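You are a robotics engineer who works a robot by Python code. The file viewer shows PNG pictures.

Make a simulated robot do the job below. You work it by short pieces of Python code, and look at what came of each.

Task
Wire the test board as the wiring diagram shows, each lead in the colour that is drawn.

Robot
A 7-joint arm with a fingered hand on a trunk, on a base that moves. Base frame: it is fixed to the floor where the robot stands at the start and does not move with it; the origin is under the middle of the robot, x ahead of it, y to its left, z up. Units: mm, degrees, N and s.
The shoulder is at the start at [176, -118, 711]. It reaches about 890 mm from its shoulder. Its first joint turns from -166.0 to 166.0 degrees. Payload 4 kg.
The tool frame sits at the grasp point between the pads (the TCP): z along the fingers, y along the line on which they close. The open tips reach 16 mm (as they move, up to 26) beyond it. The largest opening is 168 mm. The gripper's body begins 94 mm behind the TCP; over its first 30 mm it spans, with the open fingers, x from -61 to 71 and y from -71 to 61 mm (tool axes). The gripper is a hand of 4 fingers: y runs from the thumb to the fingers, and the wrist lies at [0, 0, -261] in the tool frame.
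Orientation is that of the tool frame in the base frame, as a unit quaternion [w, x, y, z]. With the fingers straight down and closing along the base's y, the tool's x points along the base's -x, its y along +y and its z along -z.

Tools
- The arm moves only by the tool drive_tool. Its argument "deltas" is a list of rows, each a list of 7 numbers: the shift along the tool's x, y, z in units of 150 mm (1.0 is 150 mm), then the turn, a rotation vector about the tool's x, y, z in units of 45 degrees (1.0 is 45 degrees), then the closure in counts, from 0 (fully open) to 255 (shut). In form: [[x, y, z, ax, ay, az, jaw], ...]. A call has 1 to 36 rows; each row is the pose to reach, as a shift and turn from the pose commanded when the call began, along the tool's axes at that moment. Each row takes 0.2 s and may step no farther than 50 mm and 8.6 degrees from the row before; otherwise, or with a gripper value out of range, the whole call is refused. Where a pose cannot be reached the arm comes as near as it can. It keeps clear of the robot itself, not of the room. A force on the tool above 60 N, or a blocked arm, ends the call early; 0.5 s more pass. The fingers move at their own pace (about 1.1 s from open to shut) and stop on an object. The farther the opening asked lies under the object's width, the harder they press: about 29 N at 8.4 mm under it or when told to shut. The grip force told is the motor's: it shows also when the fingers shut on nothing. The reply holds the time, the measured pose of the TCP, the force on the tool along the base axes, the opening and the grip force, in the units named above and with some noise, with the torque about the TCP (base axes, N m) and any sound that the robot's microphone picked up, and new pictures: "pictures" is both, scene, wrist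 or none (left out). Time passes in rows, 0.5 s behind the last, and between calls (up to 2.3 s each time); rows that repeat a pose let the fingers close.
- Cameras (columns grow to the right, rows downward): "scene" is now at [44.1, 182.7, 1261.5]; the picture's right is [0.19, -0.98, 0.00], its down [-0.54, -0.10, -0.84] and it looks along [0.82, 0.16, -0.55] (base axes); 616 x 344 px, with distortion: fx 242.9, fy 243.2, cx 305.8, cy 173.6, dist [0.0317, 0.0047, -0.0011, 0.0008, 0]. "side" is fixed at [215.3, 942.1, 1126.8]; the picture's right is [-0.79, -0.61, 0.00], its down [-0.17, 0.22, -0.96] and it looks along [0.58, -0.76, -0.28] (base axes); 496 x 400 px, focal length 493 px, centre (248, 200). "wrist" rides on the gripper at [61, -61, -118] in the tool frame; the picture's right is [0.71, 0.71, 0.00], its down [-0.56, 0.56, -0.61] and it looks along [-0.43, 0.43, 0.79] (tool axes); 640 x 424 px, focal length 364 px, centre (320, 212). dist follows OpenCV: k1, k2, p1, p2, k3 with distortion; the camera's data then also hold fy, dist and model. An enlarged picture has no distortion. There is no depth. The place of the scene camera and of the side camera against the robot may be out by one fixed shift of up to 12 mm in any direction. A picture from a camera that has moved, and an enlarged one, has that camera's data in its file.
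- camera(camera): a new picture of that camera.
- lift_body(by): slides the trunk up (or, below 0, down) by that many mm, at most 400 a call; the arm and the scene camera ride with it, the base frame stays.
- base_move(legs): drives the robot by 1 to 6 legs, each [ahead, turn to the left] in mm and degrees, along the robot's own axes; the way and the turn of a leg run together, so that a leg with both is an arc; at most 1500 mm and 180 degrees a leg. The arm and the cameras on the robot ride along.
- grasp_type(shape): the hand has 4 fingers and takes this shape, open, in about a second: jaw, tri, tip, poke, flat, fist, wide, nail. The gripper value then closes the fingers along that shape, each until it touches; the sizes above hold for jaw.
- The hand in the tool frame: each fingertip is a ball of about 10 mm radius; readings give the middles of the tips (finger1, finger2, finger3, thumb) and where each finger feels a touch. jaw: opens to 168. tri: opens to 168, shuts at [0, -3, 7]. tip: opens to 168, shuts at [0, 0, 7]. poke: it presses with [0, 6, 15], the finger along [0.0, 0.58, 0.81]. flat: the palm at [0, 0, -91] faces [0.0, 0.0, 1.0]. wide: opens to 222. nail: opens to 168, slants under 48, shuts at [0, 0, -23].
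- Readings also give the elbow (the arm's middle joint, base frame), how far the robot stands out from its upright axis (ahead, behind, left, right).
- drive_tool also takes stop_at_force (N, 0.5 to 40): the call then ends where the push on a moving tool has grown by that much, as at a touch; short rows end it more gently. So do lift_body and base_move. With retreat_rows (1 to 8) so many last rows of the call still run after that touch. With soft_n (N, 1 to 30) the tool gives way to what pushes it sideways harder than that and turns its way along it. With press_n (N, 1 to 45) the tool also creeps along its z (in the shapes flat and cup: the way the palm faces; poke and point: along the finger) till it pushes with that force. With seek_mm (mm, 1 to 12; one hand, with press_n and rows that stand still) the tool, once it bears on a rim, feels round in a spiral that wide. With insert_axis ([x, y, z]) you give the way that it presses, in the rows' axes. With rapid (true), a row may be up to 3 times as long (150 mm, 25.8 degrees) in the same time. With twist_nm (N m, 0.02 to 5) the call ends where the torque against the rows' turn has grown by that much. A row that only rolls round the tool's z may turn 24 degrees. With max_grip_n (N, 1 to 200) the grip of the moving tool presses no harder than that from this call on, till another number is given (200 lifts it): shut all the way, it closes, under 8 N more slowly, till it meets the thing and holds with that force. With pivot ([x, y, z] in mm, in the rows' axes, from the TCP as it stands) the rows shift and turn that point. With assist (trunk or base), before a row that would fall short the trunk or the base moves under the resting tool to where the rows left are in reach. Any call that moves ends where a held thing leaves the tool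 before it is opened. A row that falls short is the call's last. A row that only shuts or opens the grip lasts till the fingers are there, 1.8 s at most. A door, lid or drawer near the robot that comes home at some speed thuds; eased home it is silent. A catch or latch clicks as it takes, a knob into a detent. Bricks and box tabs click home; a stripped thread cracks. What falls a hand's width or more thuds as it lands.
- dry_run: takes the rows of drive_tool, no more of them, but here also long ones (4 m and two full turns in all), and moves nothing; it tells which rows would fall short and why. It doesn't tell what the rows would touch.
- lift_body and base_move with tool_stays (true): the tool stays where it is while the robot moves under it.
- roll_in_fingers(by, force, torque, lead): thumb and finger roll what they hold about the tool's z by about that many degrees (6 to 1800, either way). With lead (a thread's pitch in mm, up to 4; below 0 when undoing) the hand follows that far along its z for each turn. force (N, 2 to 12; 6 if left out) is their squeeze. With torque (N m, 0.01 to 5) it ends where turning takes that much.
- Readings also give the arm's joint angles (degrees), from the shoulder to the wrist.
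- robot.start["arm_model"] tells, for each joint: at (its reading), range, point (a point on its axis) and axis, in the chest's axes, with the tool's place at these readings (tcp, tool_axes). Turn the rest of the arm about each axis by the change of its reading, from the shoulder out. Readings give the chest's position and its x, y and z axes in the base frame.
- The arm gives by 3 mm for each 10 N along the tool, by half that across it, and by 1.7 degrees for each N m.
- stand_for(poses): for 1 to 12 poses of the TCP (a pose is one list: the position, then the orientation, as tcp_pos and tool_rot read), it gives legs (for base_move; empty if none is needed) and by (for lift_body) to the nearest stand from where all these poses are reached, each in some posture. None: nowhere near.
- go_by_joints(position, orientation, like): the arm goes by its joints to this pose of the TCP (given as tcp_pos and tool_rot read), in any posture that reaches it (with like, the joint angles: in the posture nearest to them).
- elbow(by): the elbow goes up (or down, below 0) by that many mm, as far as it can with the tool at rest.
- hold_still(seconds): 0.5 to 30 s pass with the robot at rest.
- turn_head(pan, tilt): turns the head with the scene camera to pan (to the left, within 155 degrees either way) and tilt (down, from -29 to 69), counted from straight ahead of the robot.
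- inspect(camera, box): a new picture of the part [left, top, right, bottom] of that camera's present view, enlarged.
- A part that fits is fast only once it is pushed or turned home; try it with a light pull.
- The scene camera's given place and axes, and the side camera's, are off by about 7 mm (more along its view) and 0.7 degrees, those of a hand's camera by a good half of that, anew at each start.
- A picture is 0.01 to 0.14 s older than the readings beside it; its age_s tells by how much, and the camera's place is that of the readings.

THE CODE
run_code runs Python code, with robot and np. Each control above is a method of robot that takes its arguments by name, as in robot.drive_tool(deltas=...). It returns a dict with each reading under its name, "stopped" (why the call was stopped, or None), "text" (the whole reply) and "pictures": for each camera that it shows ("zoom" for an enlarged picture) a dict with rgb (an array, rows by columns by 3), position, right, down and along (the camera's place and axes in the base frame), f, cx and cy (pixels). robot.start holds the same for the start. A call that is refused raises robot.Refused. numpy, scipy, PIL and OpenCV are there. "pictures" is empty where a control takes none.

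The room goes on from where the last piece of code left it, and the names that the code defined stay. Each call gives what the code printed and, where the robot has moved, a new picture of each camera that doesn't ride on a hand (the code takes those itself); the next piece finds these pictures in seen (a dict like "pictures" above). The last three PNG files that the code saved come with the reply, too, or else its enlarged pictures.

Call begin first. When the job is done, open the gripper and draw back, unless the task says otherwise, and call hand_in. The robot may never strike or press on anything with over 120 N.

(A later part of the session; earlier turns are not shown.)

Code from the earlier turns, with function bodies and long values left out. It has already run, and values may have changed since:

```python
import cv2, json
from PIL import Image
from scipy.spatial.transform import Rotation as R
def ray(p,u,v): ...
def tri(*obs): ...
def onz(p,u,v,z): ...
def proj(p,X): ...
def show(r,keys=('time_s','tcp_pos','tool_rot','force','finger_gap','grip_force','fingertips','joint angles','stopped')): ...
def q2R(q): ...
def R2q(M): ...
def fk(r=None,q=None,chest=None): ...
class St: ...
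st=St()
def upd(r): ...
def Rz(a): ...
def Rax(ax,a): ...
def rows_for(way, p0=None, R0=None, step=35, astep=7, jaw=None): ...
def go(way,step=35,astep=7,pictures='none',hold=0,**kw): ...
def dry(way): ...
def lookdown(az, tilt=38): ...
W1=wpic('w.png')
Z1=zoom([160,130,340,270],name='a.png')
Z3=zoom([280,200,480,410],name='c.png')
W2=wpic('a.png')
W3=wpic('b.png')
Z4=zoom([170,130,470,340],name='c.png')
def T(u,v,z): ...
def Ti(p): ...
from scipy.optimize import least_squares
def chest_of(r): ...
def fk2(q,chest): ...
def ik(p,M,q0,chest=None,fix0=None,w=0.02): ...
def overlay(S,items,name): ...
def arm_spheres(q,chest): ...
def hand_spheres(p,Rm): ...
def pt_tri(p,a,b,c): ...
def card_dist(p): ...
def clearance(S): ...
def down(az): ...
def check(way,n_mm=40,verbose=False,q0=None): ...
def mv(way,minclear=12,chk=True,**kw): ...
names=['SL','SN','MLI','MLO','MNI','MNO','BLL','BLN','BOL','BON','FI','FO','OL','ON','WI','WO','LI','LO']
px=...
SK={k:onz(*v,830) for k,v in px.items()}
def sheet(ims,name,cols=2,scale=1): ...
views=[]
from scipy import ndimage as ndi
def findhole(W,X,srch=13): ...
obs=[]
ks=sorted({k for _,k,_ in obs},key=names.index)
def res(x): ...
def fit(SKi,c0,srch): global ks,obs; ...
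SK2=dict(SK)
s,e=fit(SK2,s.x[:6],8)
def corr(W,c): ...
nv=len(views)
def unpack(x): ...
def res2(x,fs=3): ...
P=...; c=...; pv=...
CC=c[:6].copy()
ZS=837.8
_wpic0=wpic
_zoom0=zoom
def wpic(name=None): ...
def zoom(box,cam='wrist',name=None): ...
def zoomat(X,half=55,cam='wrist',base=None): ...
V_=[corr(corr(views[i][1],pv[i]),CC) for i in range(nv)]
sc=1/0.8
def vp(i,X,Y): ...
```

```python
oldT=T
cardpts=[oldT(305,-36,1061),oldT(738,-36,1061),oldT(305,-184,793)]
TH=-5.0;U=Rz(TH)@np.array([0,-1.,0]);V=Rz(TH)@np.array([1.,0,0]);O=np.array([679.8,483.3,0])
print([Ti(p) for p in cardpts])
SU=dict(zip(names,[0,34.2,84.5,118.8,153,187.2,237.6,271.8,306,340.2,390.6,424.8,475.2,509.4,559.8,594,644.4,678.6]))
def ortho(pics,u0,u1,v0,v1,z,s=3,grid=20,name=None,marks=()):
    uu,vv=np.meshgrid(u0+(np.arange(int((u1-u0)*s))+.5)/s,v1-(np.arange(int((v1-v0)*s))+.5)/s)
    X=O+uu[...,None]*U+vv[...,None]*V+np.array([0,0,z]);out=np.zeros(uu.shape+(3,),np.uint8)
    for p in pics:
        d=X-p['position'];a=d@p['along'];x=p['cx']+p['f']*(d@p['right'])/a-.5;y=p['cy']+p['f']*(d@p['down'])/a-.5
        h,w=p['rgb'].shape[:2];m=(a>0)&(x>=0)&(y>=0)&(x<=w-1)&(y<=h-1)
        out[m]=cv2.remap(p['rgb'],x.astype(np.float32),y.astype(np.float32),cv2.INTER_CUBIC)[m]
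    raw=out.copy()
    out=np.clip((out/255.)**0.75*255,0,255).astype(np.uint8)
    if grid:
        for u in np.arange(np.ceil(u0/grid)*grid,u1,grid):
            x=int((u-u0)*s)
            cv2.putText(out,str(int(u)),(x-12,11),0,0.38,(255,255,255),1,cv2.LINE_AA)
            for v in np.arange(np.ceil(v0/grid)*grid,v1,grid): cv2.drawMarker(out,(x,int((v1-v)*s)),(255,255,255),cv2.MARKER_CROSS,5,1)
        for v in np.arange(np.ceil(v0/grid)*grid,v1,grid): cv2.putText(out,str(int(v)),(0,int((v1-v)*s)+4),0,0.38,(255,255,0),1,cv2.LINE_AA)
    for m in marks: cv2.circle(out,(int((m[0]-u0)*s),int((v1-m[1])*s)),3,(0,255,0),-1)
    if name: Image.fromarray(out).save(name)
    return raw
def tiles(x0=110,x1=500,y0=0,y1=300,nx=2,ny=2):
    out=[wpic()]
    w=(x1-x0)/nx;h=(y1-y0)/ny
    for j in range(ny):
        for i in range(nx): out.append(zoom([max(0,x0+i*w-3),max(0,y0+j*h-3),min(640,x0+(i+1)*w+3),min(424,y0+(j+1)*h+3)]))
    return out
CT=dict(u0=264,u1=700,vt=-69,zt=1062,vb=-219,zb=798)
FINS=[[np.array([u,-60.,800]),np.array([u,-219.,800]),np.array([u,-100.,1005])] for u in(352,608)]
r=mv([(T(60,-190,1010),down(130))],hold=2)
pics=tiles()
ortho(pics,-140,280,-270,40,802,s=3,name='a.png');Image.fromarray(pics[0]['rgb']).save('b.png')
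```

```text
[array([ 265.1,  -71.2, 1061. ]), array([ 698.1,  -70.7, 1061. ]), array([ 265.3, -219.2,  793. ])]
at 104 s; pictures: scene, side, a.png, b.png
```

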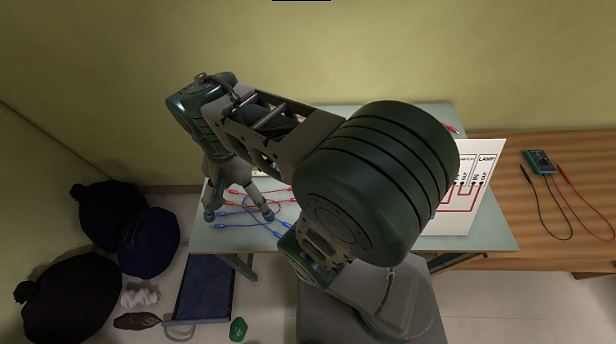

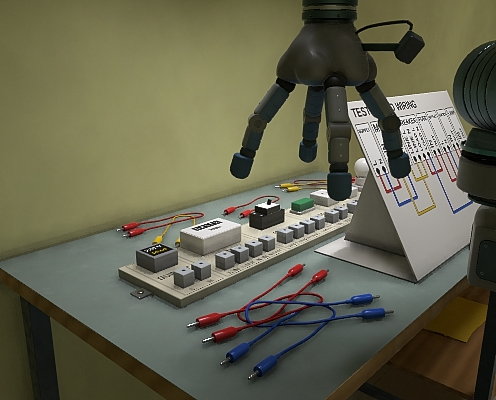

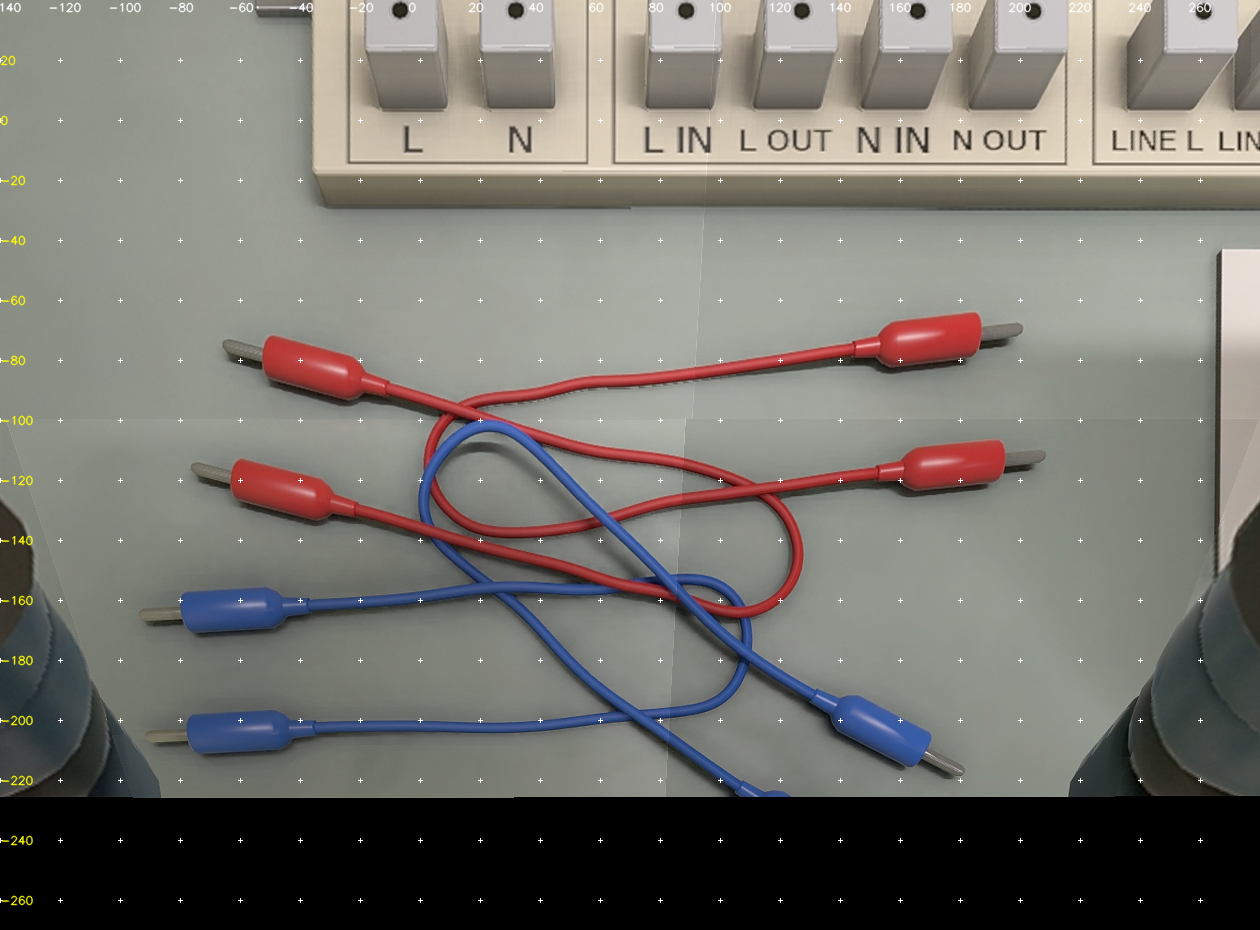

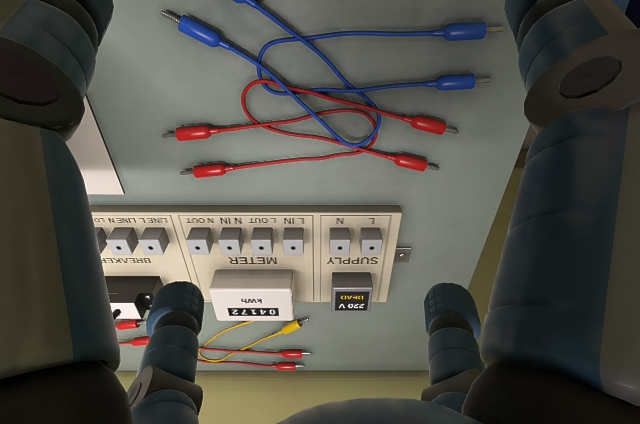

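```python
def cmask(rgb,col):
    h=cv2.cvtColor(rgb,cv2.COLOR_RGB2HSV).astype(int);H,S_,V_=h[...,0],h[...,1],h[...,2]
    if col=='r': return ((H<8)|(H>170))&(S_>110)&(V_>30)
    if col=='b': return (H>106)&(H<125)&(S_>130)&(V_>30)
    if col=='y': return (H>15)&(H<32)&(S_>170)&(V_>50)
ZT=797.
def findplug(pics,col,u,v,z=None,half=40,s=5,dbg=None):
    z=ZT+7 if z is None else z
    raw=ortho(pics,u-half,u+half,v-half,v+half,z,s=s,grid=0)
    m=ndi.binary_fill_holes(ndi.binary_closing(cmask(raw,col),iterations=3))
    k=cv2.getStructuringElement(cv2.MORPH_ELLIPSE,(int(9*s)|1,)*2)
    b=cv2.morphologyEx(m.astype(np.uint8),cv2.MORPH_OPEN,k);lab,n=ndi.label(b)
    cs=ndi.center_of_mass(b,lab,range(1,n+1));i=int(np.argmin([np.hypot(c[0]-half*s,c[1]-half*s) for c in cs]))
    yy,xx=np.nonzero(lab==i+1);pts=np.c_[u-half+(xx+.5)/s,v+half-(yy+.5)/s];c=pts.mean(0)
    d=np.linalg.eigh(np.cov((pts-c).T))[1][:,1]
    yy,xx=np.nonzero(m);allp=np.c_[u-half+(xx+.5)/s,v+half-(yy+.5)/s]
    def tail(sg): 
        a=(allp-c)@d*sg;l=(allp-c)@np.array([-d[1],d[0]]);return ((a>20)&(a<28)&(abs(l)<3)).sum()
    if tail(1)>tail(-1): d=-d
    for it in range(3):
        nrm=np.array([-d[1],d[0]]);a=(allp-c)@d;l=(allp-c)@nrm;A=[];Mid=[];Wd=[]
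        ab=(pts-c)@d;lb=(pts-c)@nrm
        for t in np.arange(-7,10,1.):
            q=lb[(ab>=t)&(ab<t+1)];A.append(t+.5);Mid.append((q.max()+q.min())/2);Wd.append(q.max()-q.min())
        k1,k0=np.polyfit(A,Mid,1);c=c+nrm*k0;d=d+nrm*k1;d/=np.linalg.norm(d)
    nrm=np.array([-d[1],d[0]]);a=(allp-c)@d;l=(allp-c)@nrm
    fr=np.mean([a[(l*sg>4.5)&(l*sg<6.5)&(abs(a)<24)].max() for sg in(1,-1)]);F=c+d*fr
    im=np.clip((raw/255.)**0.7*255,0,255).astype(np.uint8)
    def pp(x): return (int((x[0]-u+half)*s),int((v+half-x[1])*s))
    cv2.line(im,pp(F+d*13.5),pp(F-d*33),(0,255,0),1);cv2.line(im,pp(F+nrm*7),pp(F-nrm*7),(0,255,0),1)
    return dict(F=F,d=d,w=np.mean(Wd),im=im,ang=np.degrees(np.arctan2(d[1],d[0])))
pl=findplug(pics,'b',-61,-204);print(pl['F'],pl['ang'],pl['w'])
def tdown(a):
    # upright tool whose x axis points to table angle a (0 = +u, 90 = +v)
    return down(a-95)
def shape(s,jaw):
    upd(robot.grasp_type(shape=s));st.jaw=0
    return go([(st.p,None,jaw)],hold=1)
def setjaw(j,**kw):
    r=robot.drive_tool(deltas=[[0,0,0,0,0,0,int(j)]]*kw.pop('n',2),pictures='none',**kw);st.jaw=j;return upd(r)
upd(robot.grasp_type(shape='tip'));st.jaw=0;setjaw(212)
G=pl['F']-pl['d']*20
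print(check([(T(*G,880),tdown(pl['ang']))]))
r=mv([(T(*G,960),tdown(pl['ang'])),(T(*G,865),None)],hold=2);show(r)
W=wpic('a.png');Zp=zoomat(T(*G,804),70,base=W)
pl2=findplug([W,Zp],'b',*G);print(pl2['F'],pl2['ang'],pl2['w'])
sheet([pl['im'],pl2['im'],Zp],'b.png',cols=3)
```

```text
[ -75.6 -205.1] -177.0561414205371 12.49632027104789
{'clear': (116, 'outer-card'), 'err': np.float64(0.0), 'lim': 15, 'q': [-77.0, 19.0, 19.0, 122.0, -0.0, 40.0, 55.0]}
{'time_s': 109.9, 'tcp_pos': [478.0, 556.5, 865.7], 'tool_rot': [-0.004, 0.72, 0.694, 0.0], 'force': [-0.5, -0.3, 0.0], 'finger_gap': 27.6, 'grip_force': 0.0, 'fingertips': [[123.9, 0.9, -13.5], [0.0, 23.4, 6.5], [-124.8, 0.7, -13.0], [0.0, -24.2, 6.9]], 'joint angles': [-76.3, 17.8, 20.5, 122.4, -0.6, 37.0, 55.6], 'stopped': None}
[ -72.6 -205. ] -178.24241158930178 13.210889057370977
at 110 s; pictures: scene, side, a.png, b.png
```

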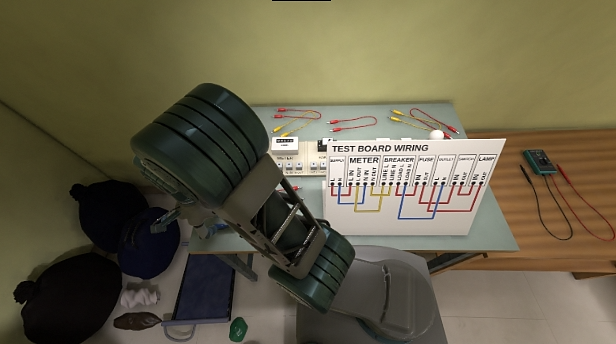

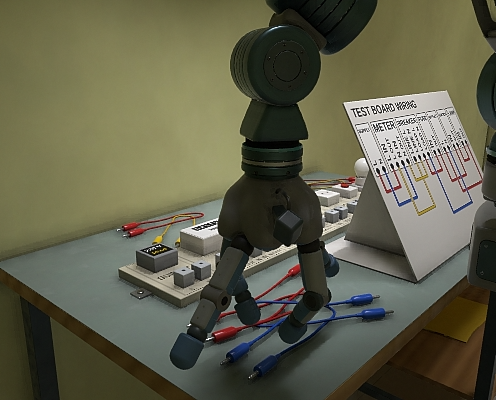

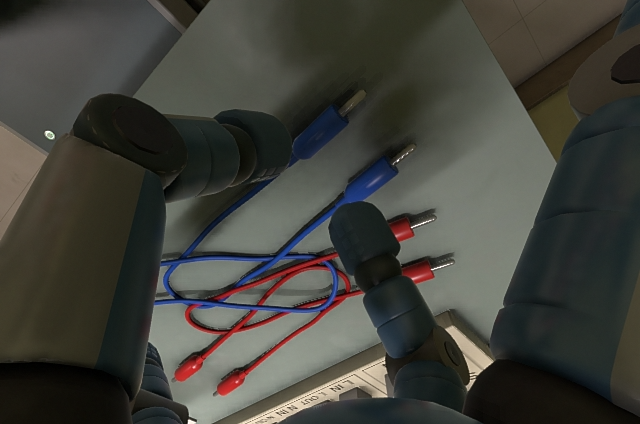

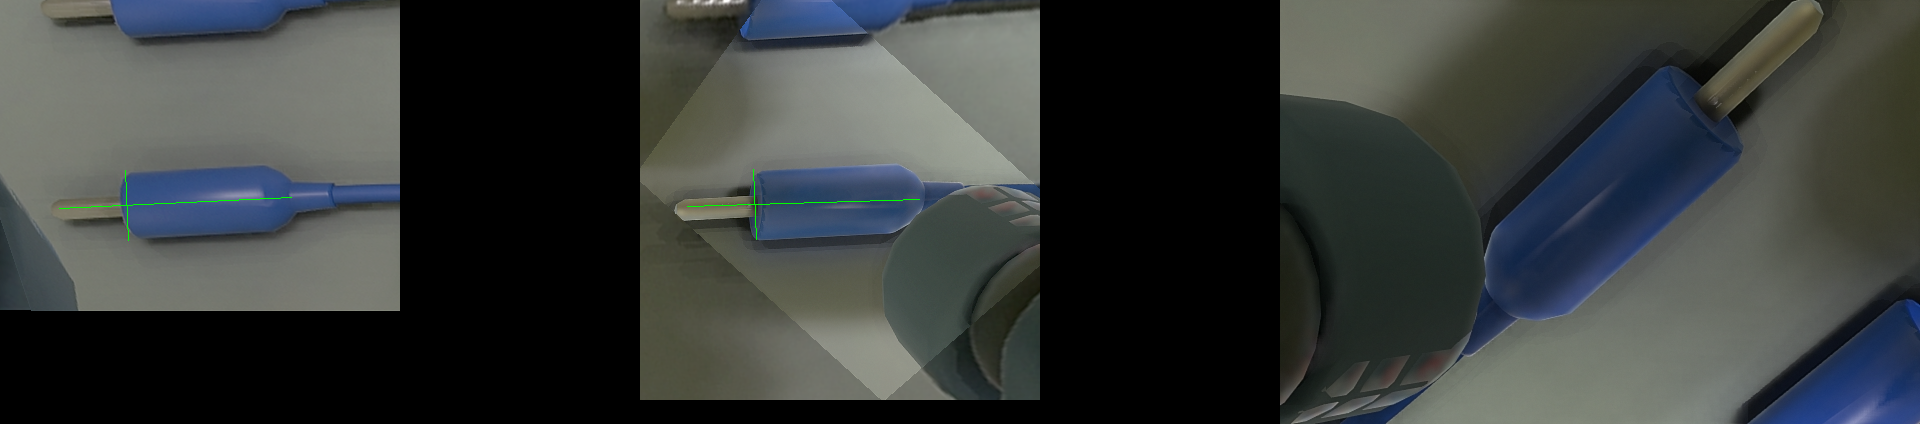

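```python
G=np.array([-74.2,-205.2])-pl['d']*20
r=mv([(T(*G,830),tdown(-177.6),220)],hold=2);show(r)
r=go([(T(*G,802),None)],step=3,stop_at_force=2.5);print(r['text'])
W=wpic('a.png');Zs=zoomat(T(*G,810),45,'side','') ;Image.fromarray(Zs['rgb']).save('b.png')
```

```text
{'time_s': 110.9, 'tcp_pos': [481.9, 554.8, 830.0], 'tool_rot': [0.002, 0.723, 0.691, -0.001], 'force': [0.4, -0.1, 0.1], 'finger_gap': 23.3, 'grip_force': 0.0, 'fingertips': [[123.9, 0.9, -13.5], [0.3, 21.1, 5.5], [-124.5, 0.1, -12.5], [0.1, -20.2, 5.4]], 'joint angles': [-76.0, 17.4, 27.0, 122.2, 0.3, 30.9, 55.7], 'stopped': None}
STOPPED stopped in row 6: the force on the tool changed by as much as was asked; the commanded pose now lies on the row's line, as far along as the tool got
time_s: 112.6
tcp_pos: [482.0, 555.7, 817.6]
tool_rot: [0.002, 0.723, 0.691, 0.0]
force: [-0.3, 0.0, 1.7]
wrist_torque: [0.05, -0.01, 0.01]
finger_gap: 24.3
grip_force: 0.0
shape: tip
fingertips: [[123.9, 0.9, -13.5], [-0.3, 20.6, 7.2], [-124.5, 0.1, -12.5], [0.1, -20.2, 5.4]]
touch: [-, [3.2, 21.8, 18.0], -, -]
joint angles: [-75.9, 17.2, 29.2, 122.0, 0.3, 29.0, 56.0]
elbow: [380.2, 417.8, 1308.9]
joints allow a turn about the tool's z of: [120.0, -250.0]
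trunk travel left (down, up): [-585.0, 5.0]
robot x, y, heading: [173.5, 142.2, -5.3]
stands out: [343.0, 256.0, 580.0, 267.0]
chest position: [170.7, 142.1, 1101.0]
chest axes: [[0.9958, -0.0912, 0.0], [0.0912, 0.9958, -0.0002], [0.0, 0.0002, 1.0]]
head pan, tilt: [0.0, 58.1]
stopped in row 6: the force on the tool changed by as much as was asked; the commanded pose now lies on the row's line, as far along as the tool got
at 113 s; pictures: scene, side, a.png, b.png
```

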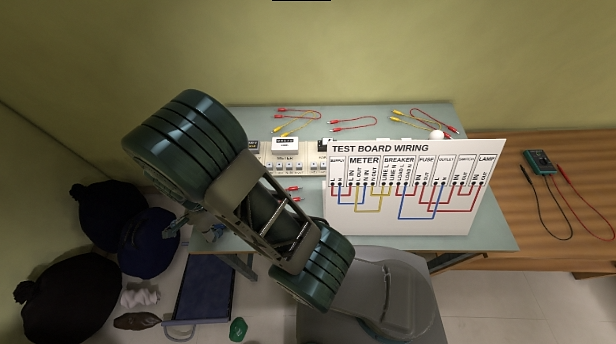

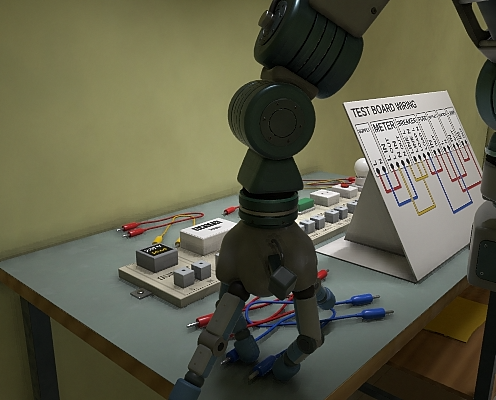

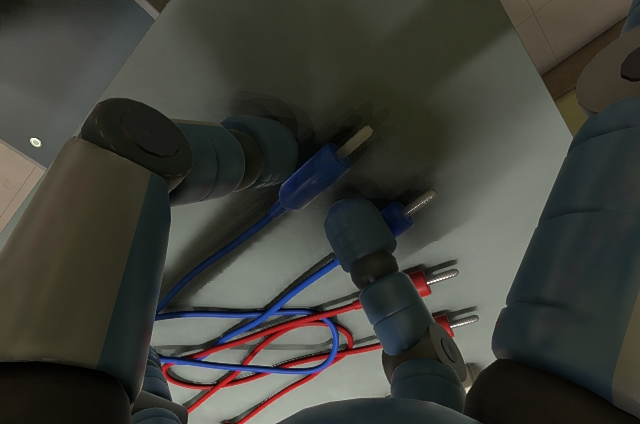

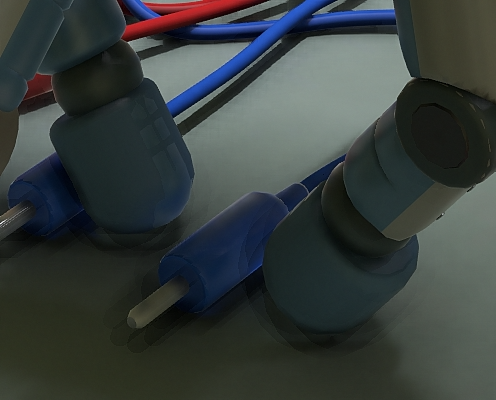

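```python
def brief(r):
    print('t',r['time_s'],'tcp',Ti(r['tcp_pos']),'F',r.get('mean force',r['force']),'gap',r['finger_gap'],'grip',r['grip_force'],'tips',r['fingertips'][1],r['fingertips'][3],'touch',r.get('touch'),r.get('sound',''))
r=setjaw(220,press_n=3,n=4);brief(r)
r=setjaw(255,press_n=3,max_grip_n=5,n=8);brief(r);print(r['text'])
W=wpic('a.png');Zs=zoomat(T(*G,810),45,'side') ;Image.fromarray(Zs['rgb']).save('b.png')
```

```text
t 113.9 tcp [ -55.4 -204.7  818.3] F [-0.24, -0.28, 2.87] gap 22.6 grip 0.0 tips [-0.3, 20.6, 7.2] [-0.1, -19.2, 7.3] touch [None, [4.6, 21.7, 18.1], None, [2.3, -21.0, 19.0]] 
t 115.7 tcp [ -55.2 -204.2  818.5] F [-0.49, -0.04, 3.36] gap 5.6 grip 4.9 tips [0.4, 13.2, 7.6] [-0.2, -12.8, 6.6] touch [None, [0.0, 8.2, 9.8], None, [0.0, -5.7, 11.0]] 
time_s: 115.7
tcp_pos: [481.2, 556.1, 818.5]
tool_rot: [0.002, 0.723, 0.691, 0.0]
force: [0.7, -0.6, 3.0]
mean force: [-0.49, -0.04, 3.36]
wrist_torque: [-0.01, -0.04, -0.02]
finger_gap: 5.6
grip_force: 4.9
shape: tip
fingertips: [[111.5, -0.4, -2.9], [0.4, 13.2, 7.6], [-104.8, -1.1, 0.6], [-0.2, -12.8, 6.6]]
touch: [-, [0.0, 8.2, 9.8], -, [0.0, -5.7, 11.0]]
joint angles: [-75.9, 17.1, 29.1, 122.0, 0.3, 28.9, 56.0]
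elbow: [380.2, 417.8, 1308.9]
joints allow a turn about the tool's z of: [120.0, -250.0]
trunk travel left (down, up): [-585.0, 5.0]
robot x, y, heading: [173.5, 142.2, -5.3]
stands out: [336.0, 256.0, 567.0, 267.0]
chest position: [170.6, 142.0, 1101.0]
chest axes: [[0.9958, -0.0913, 0.0001], [0.0913, 0.9958, 0.0], [-0.0001, 0.0, 1.0]]
head pan, tilt: [0.0, 58.1]
at 116 s; pictures: scene, side, a.png, b.png
```

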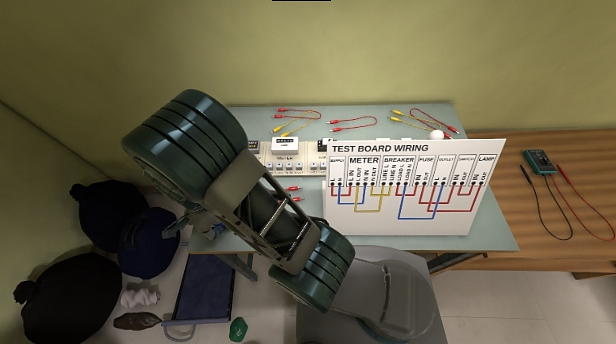

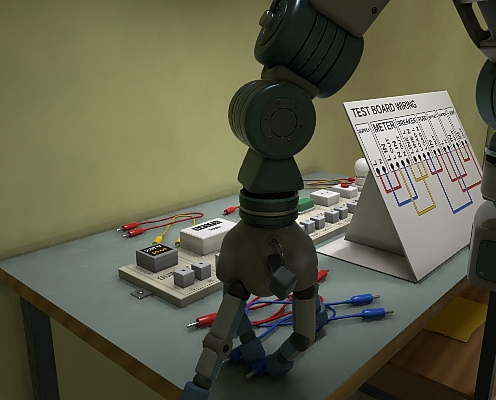

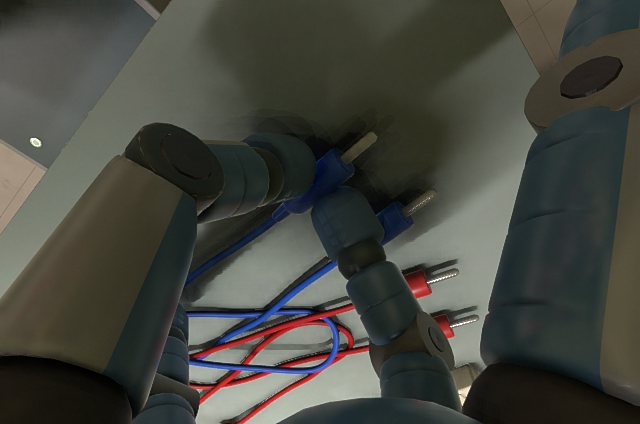

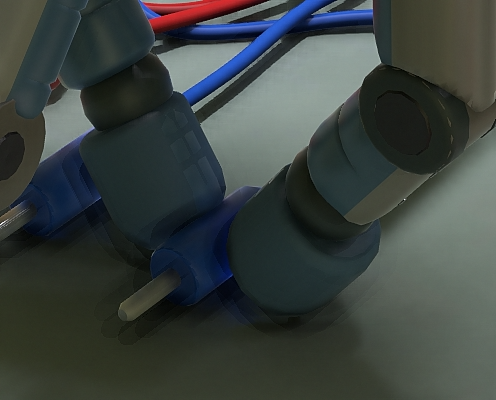

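```python
r=go([(st.p+[0,0,40],None)],step=8,hold=2);brief(r);print(r['fingertips'])
r=upd(robot.hold_still(seconds=3));brief(r);print(r['fingertips'])
W=wpic('a.png');Zs=zoomat(st.p-[0,0,10],45,'side') ;Zp=zoomat(st.p-[0,0,10],80,base=W);sheet([Zs,Zp],'b.png')
```

```text
t 117.5 tcp [ -56.4 -202.3  856.5] F [-0.08, 0.12, 0.36] gap 5.3 grip 5.4 tips [0.4, 13.2, 7.6] [-0.2, -12.8, 6.6] touch [None, [0.2, 6.2, 9.7], None, [-0.7, -4.7, 9.4]] 
[[111.5, -0.4, -2.9], [0.4, 13.2, 7.6], [-105.0, 0.0, 2.2], [-0.2, -12.8, 6.6]]
t 120.6 tcp [ -56.4 -202.4  856.4] F [-0.06, -0.17, -0.07] gap 5.3 grip 5.4 tips [0.4, 13.2, 7.6] [-0.2, -12.8, 6.6] touch [None, [0.2, 5.8, 8.6], None, [0.4, -4.8, 10.0]] 
[[111.5, -0.4, -2.9], [0.4, 13.2, 7.6], [-105.0, 0.0, 2.2], [-0.2, -12.8, 6.6]]
at 121 s; pictures: scene, side, a.png, b.png
```

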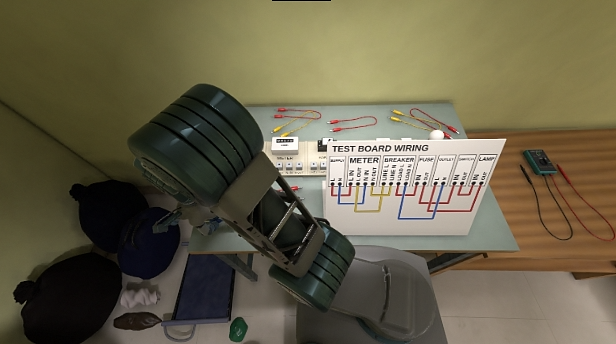

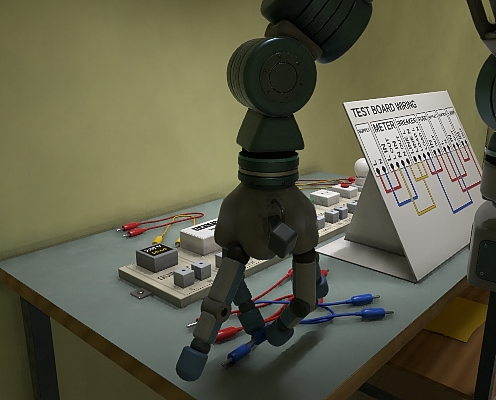

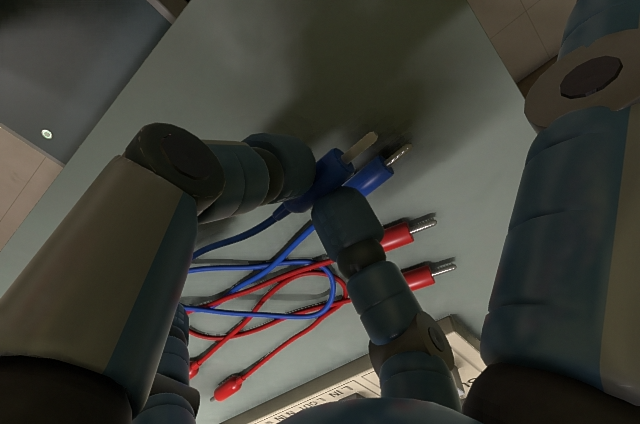

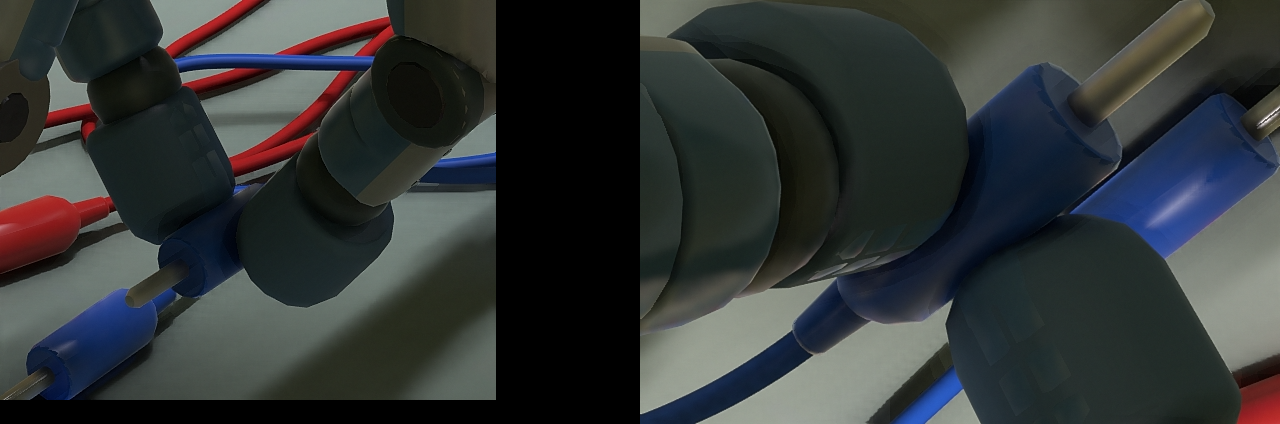

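```python
r=go([(st.p-[0,0,25],None)],step=8,hold=1);brief(r)
ims=[]
for j,g in [(255,3),(255,10),(255,200),(255,3)]:
    r=setjaw(j,max_grip_n=g,n=4);print(j,g);brief(r);print(r['fingertips'][0],r['fingertips'][2])
    ims.append(zoomat(st.p-[0,0,10],80))
sheet(ims,'b.png')
```

```text
t 121.8 tcp [ -55.  -204.   829.9] F [0.1, -0.2, -0.9] gap 5.3 grip 5.1 tips [0.4, 13.2, 7.6] [-0.2, -12.8, 6.6] touch [None, [-0.3, 6.0, 9.3], None, [0.7, -4.8, 9.7]] 
255 3
t 123.0 tcp [ -55.2 -204.   830.3] F [0.11, -0.15, -0.16] gap 5.3 grip 3.1 tips [0.4, 13.2, 7.6] [-0.2, -12.8, 6.6] touch [None, [-0.2, 6.5, 9.7], None, [0.3, -4.9, 10.9]] 
[113.6, 0.4, -4.5] [-110.1, 0.2, -2.6]
255 10
t 123.9 tcp [ -55.2 -204.   830.2] F [-0.18, 0.12, -0.04] gap 5.1 grip 5.1 tips [0.4, 13.2, 7.6] [-0.2, -12.8, 6.6] touch [None, [-0.1, 5.9, 9.0], None, [0.1, -5.0, 9.9]] 
[110.6, -0.1, -2.8] [-111.7, -0.5, -4.6]
255 200
t 124.8 tcp [ -55.2 -204.   830.2] F [0.0, -0.34, 0.4] gap 5.1 grip 5.0 tips [0.4, 13.2, 7.6] [-0.2, -12.8, 6.6] touch [None, [0.1, 6.3, 8.7], None, [-0.4, -5.2, 10.7]] 
[116.2, -0.8, -5.6] [-115.4, -0.3, -5.7]
255 3
t 126.1 tcp [ -55.2 -204.   830.2] F [-0.21, 0.12, -0.05] gap 4.8 grip 3.6 tips [0.4, 13.2, 7.6] [-0.2, -12.8, 6.6] touch [None, [-0.1, 6.5, 9.4], None, [0.1, -5.4, 10.3]] 
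[107.3, -0.3, -0.4] [-106.2, -0.1, 0.3]
at 126 s; pictures: scene, side, b.png
```

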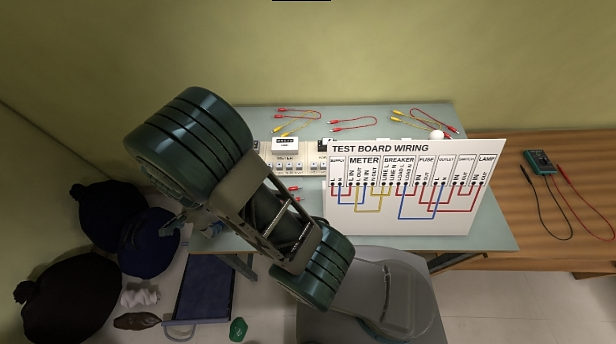

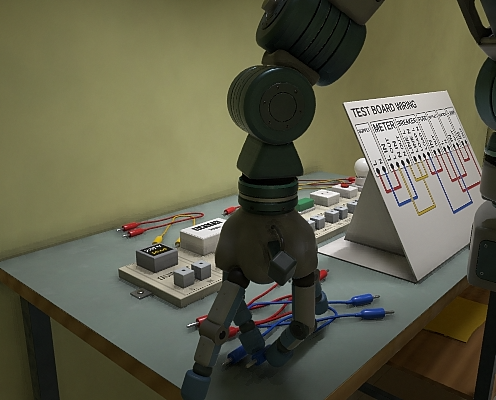

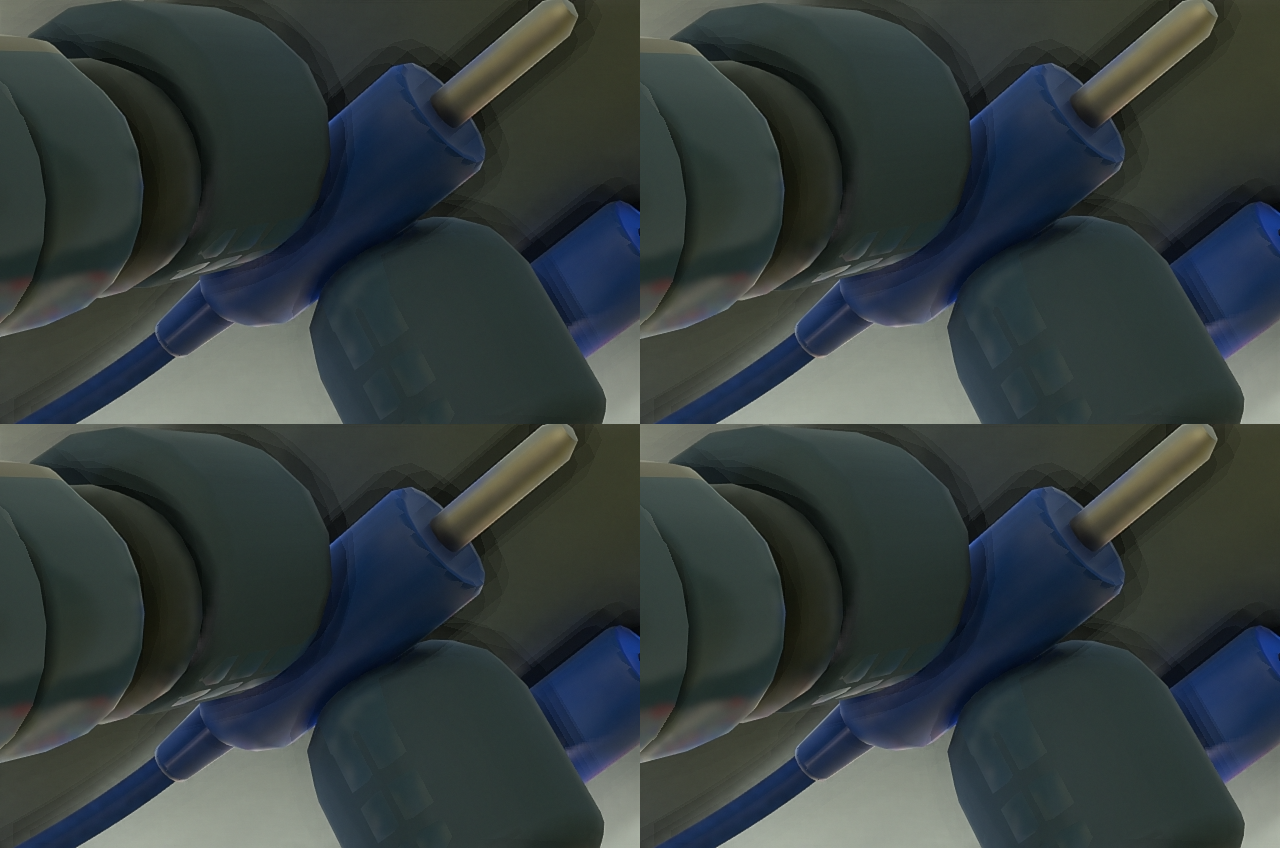

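```python
cW1,cW2,cW3,cZ1,cZ3,cZ4=[corr(x,CC) for x in (W1,W2,W3,Z1,Z3,Z4)]
def tt(*o): X,e=tri(*o);return Ti(X),e
print('supply top near-left',tt((cZ1,170,27),(pics[0],372,287)))
print('supply top near-right',tt((cZ1,272,76),(pics[0],332,287)))
print('meter top near-left',tt((cZ1,352,122),(pics[0],291,286)))
print('meter top near-right',tt((cZ1,540,210),(pics[0],212,287)))
print('meter top far-right',tt((cZ1,593,97),(pics[0],217,322)))
print('board corner',tt((cZ1,57,186),(pics[0],401,207)))
a=ortho([cW1,cZ1],-60,350,-60,150,843,s=3,name='a.png')
b=ortho([cW3,cZ4],330,770,-80,150,843,s=3,name='b.png')
b=ortho([cW2],180,620,-100,150,843,s=3,name='c.png')
```

```text
supply top near-left (array([ -4.7,  59.9, 843. ]), [0.5, 0.5])
supply top near-right (array([ 43.9,  59.7, 842.2]), [1.7, 1.7])
meter top near-left (array([ 88.8,  55.3, 845.5]), [0.9, 0.9])
meter top near-right (array([180.8,  55.3, 846.3]), [0.6, 0.6])
meter top far-right (array([181.8, 109.7, 855.2]), [0.1, 0.1])
board corner (array([-33.2, -30.9, 809.4]), [1.8, 1.8])
at 126 s; pictures: a.png, b.png, c.png
```

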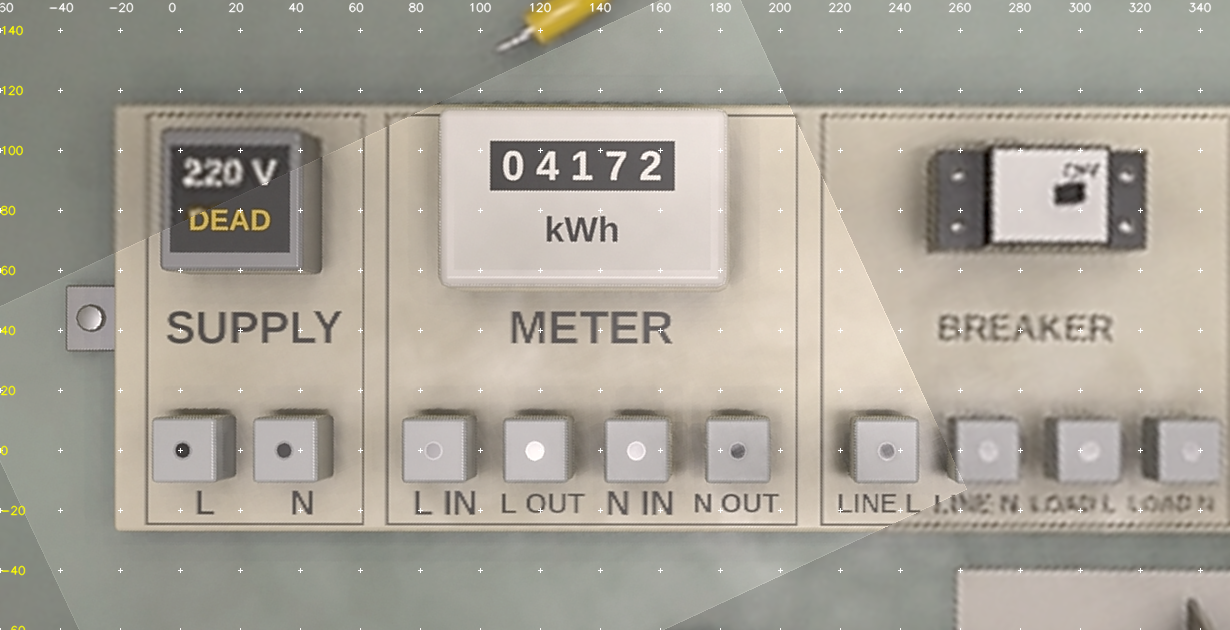

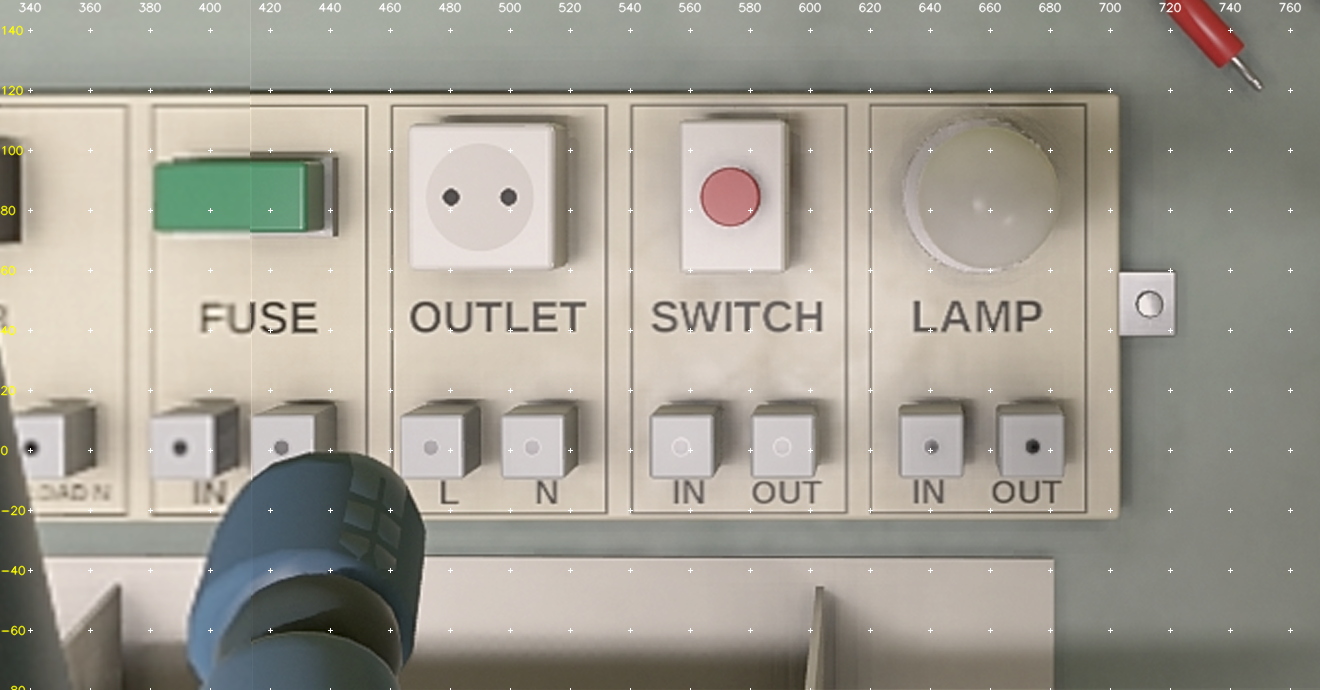

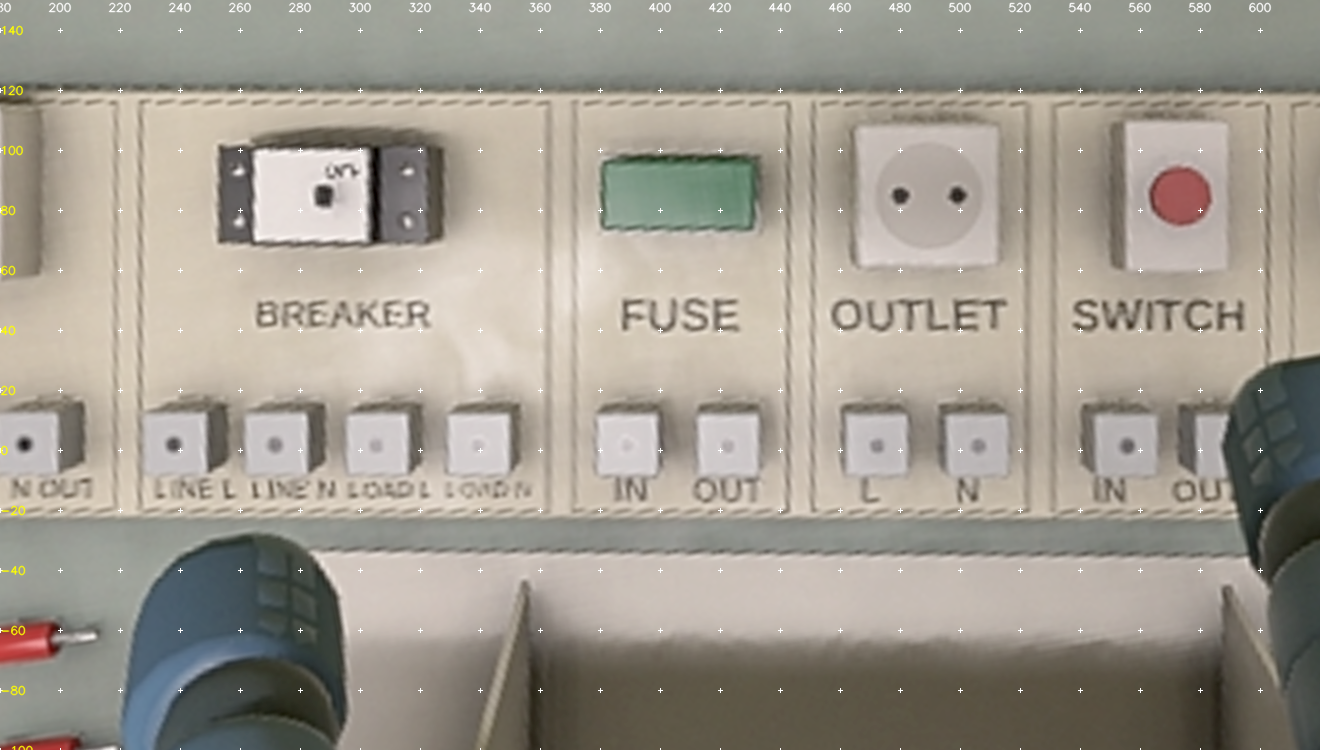

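```python
r=setjaw(255,max_grip_n=6,n=2)
way=[(T(-55,-204,890),None),(T(-70,-100,895),tdown(-90)),(T(-65,0,895),tdown(-10)),(T(-62,84,890),tdown(0))]
print(check(way))
r=mv(way[:2]);brief(r)
r=mv(way[2:],hold=2);brief(r);print(r['fingertips'])
W=wpic('a.png');Zs=zoomat(T(-30,84,850),90,'side') ;Zp=zoomat(st.p-[0,0,10],80,base=W);sheet([Zs,Zp],'b.png')
```

```text
{'clear': (87, 'link0-card'), 'err': np.float64(0.0), 'lim': 25, 'q': [-37.0, -7.0, 52.0, 61.0, -0.0, 66.0, -137.0]}
t 130.4 tcp [-71.7 -99.9 896.1] F [0.0, 0.2, -1.9] gap 5.5 grip 4.7 tips [0.3, 12.6, 6.8] [-0.2, -12.8, 6.6] touch [None, [0.3, 6.3, 8.3], None, [0.4, -4.3, 9.8]] 
t 134.5 tcp [-60.8  82.  889. ] F [0.52, 0.41, -0.23] gap 4.3 grip 4.9 tips [0.7, 12.1, 7.1] [-0.4, -10.7, 6.9] touch [None, [1.4, 6.2, 9.9], None, [-0.2, -4.1, 9.0]] 
[[106.0, -0.7, 0.3], [0.7, 12.1, 7.1], [-104.5, 0.4, 1.1], [-0.4, -10.7, 6.9]]
at 136 s; pictures: scene, side, a.png, b.png
```

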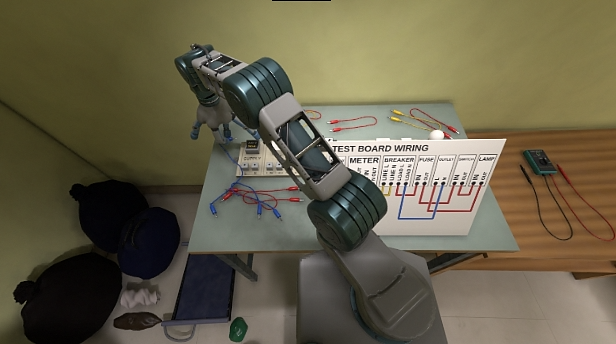

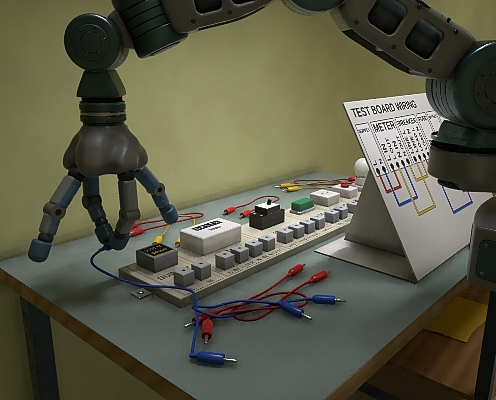

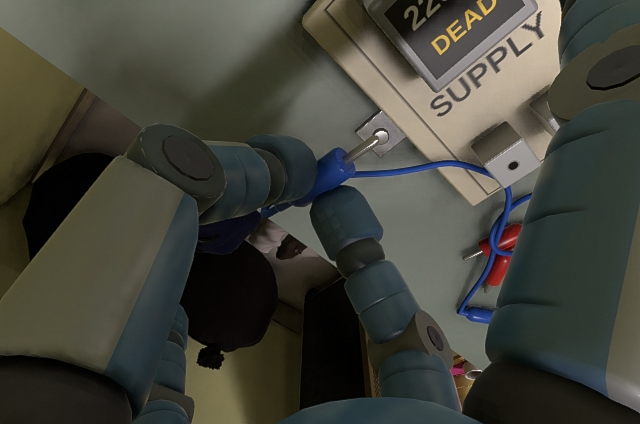

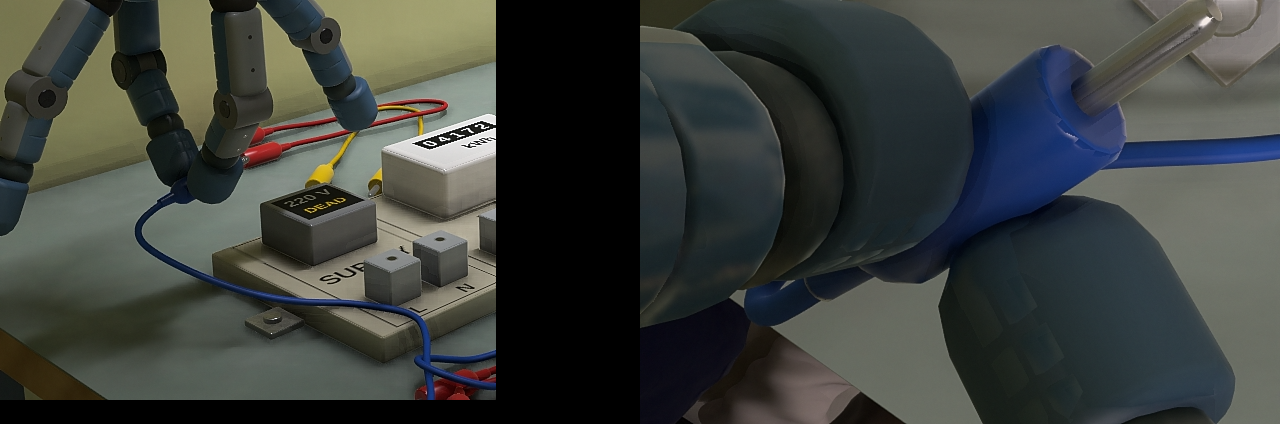

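```python
def handcam(W):
    # camera in the tool frame (fixed)
    a=np.array([-0.4344,0.4349,0.7887]);rt=np.array([1,1,0])/np.sqrt(2);a=a-rt*(a@rt);a/=np.linalg.norm(a)
    H=dict(W);H.update(position=CAMP,right=rt,along=a,down=np.cross(a,rt));return corr(H,CC)
ps=[q2R(rr['tool_rot']).T@(W_['position']-np.array(rr['tcp_pos'])) for rr,W_ in views];CAMP=np.mean(ps,0);print(CAMP,np.std(ps,0))
print(np.round(np.mean([q2R(rr['tool_rot']).T@W_['along'] for rr,W_ in views],0),4).tolist(),np.round(np.mean([q2R(rr['tool_rot']).T@W_['right'] for rr,W_ in views],0),4).tolist())
def ony(H,u,v,y=0):
    o,d=ray(H,u,v);return o+d*(y-o[1])/d[1]
def handview(name=None,s=8,y=0,Z=None,box=[255,95,425,225]):
    Z=Z or zoom(box);H=handcam(Z)
    im=np.clip((Z['rgb']/255.)**0.7*255,0,255).astype(np.uint8)
    for a in range(-30,121,15):
        for rr in (25,35,45):
            X=np.array([rr*np.cos(np.radians(a)),y,9+rr*np.sin(np.radians(a))]);c=proj(H,X);cv2.circle(im,(int(c[0]),int(c[1])),1,(0,255,0),-1)
        cv2.putText(im,str(a),(int(c[0])+3,int(c[1])),0,0.35,(255,255,0),1)
    if name: Image.fromarray(im).save(name)
    return H,im
H,im=handview('a.png')
Zs=zoomat(st.p-[0,0,10],42,'side');Image.fromarray(Zs['rgb']).save('b.png')
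```

```text
[  61.1  -61.4 -118.2] [1.  0.8 0.8]
[-0.4345, 0.4348, 0.7888] [0.7072, 0.707, -0.0001]
at 137 s; pictures: a.png, b.png
```

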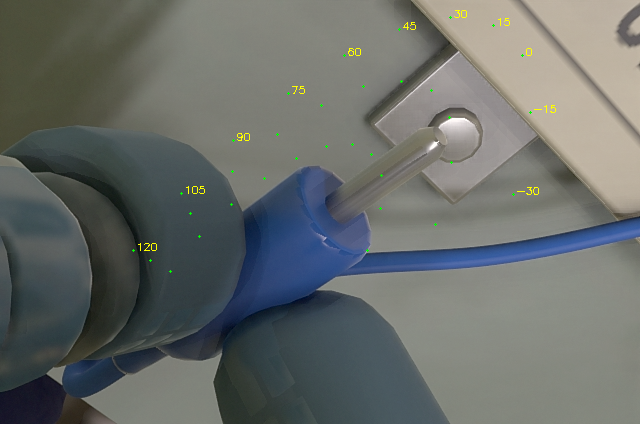

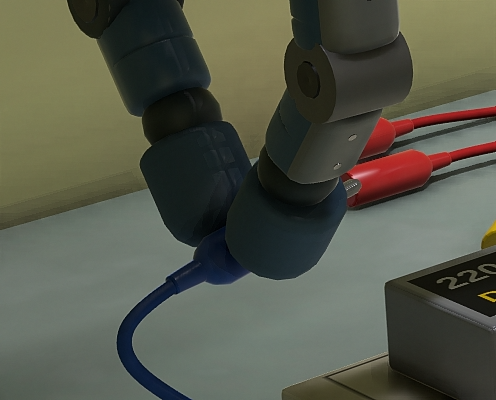

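```python
print('tip',ony(H,445,136),'base',ony(H,337,210))
r=mv([(T(-80,40,870),tdown(90))],hold=1);brief(r)
r=mv([(T(-80,40,830),None)],step=10);brief(r)
r=go([(T(-80,40,812),None)],step=3,stop_at_force=2.5);brief(r)
H,im=handview()
r=setjaw(220);brief(r)
r=mv([(T(-80,40,900),None,0),(T(30,-150,1010),tdown(135+90))],hold=2)
pics=tiles()
ortho(pics,-140,280,-250,100,803,s=3,name='a.png');sheet([pics[0],im],'b.png')
```

```text
tip [33.9  0.   6.1] base [18.2  0.   9.6]
STOPPED stopped in row 2: the held thing left the tool; the commanded pose is now the measured one
t 138.1 tcp [-62.8  81.9 888.3] F [0.4, -0.4, -0.2] gap 0.0 grip 3.7 tips [-0.1, 8.1, 6.8] [-0.1, -8.6, 7.4] touch None 
t 140.4 tcp [-79.9  38.6 831. ] F [0.2, 0.7, -0.2] gap 0.0 grip 6.1 tips [-0.1, 8.1, 6.8] [-0.7, -7.5, 7.3] touch None 
STOPPED stopped in row 3: the force on the tool changed by as much as was asked; the commanded pose now lies on the row's line, as far along as the tool got
t 141.5 tcp [-80.8  40.  828.9] F [-0.6, 0.2, 1.5] gap 0.0 grip 5.7 tips [-0.1, 8.1, 6.8] [-0.7, -7.5, 7.3] touch [[97.7, -0.3, 13.1], None, None, None] 
t 142.8 tcp [-80.7  40.1 828.5] F [0.28, 0.22, 0.68] gap 23.6 grip 0.1 tips [0.4, 21.1, 6.2] [0.9, -20.9, 6.5] touch None
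at 148 s; pictures: scene, side, a.png, b.png
```

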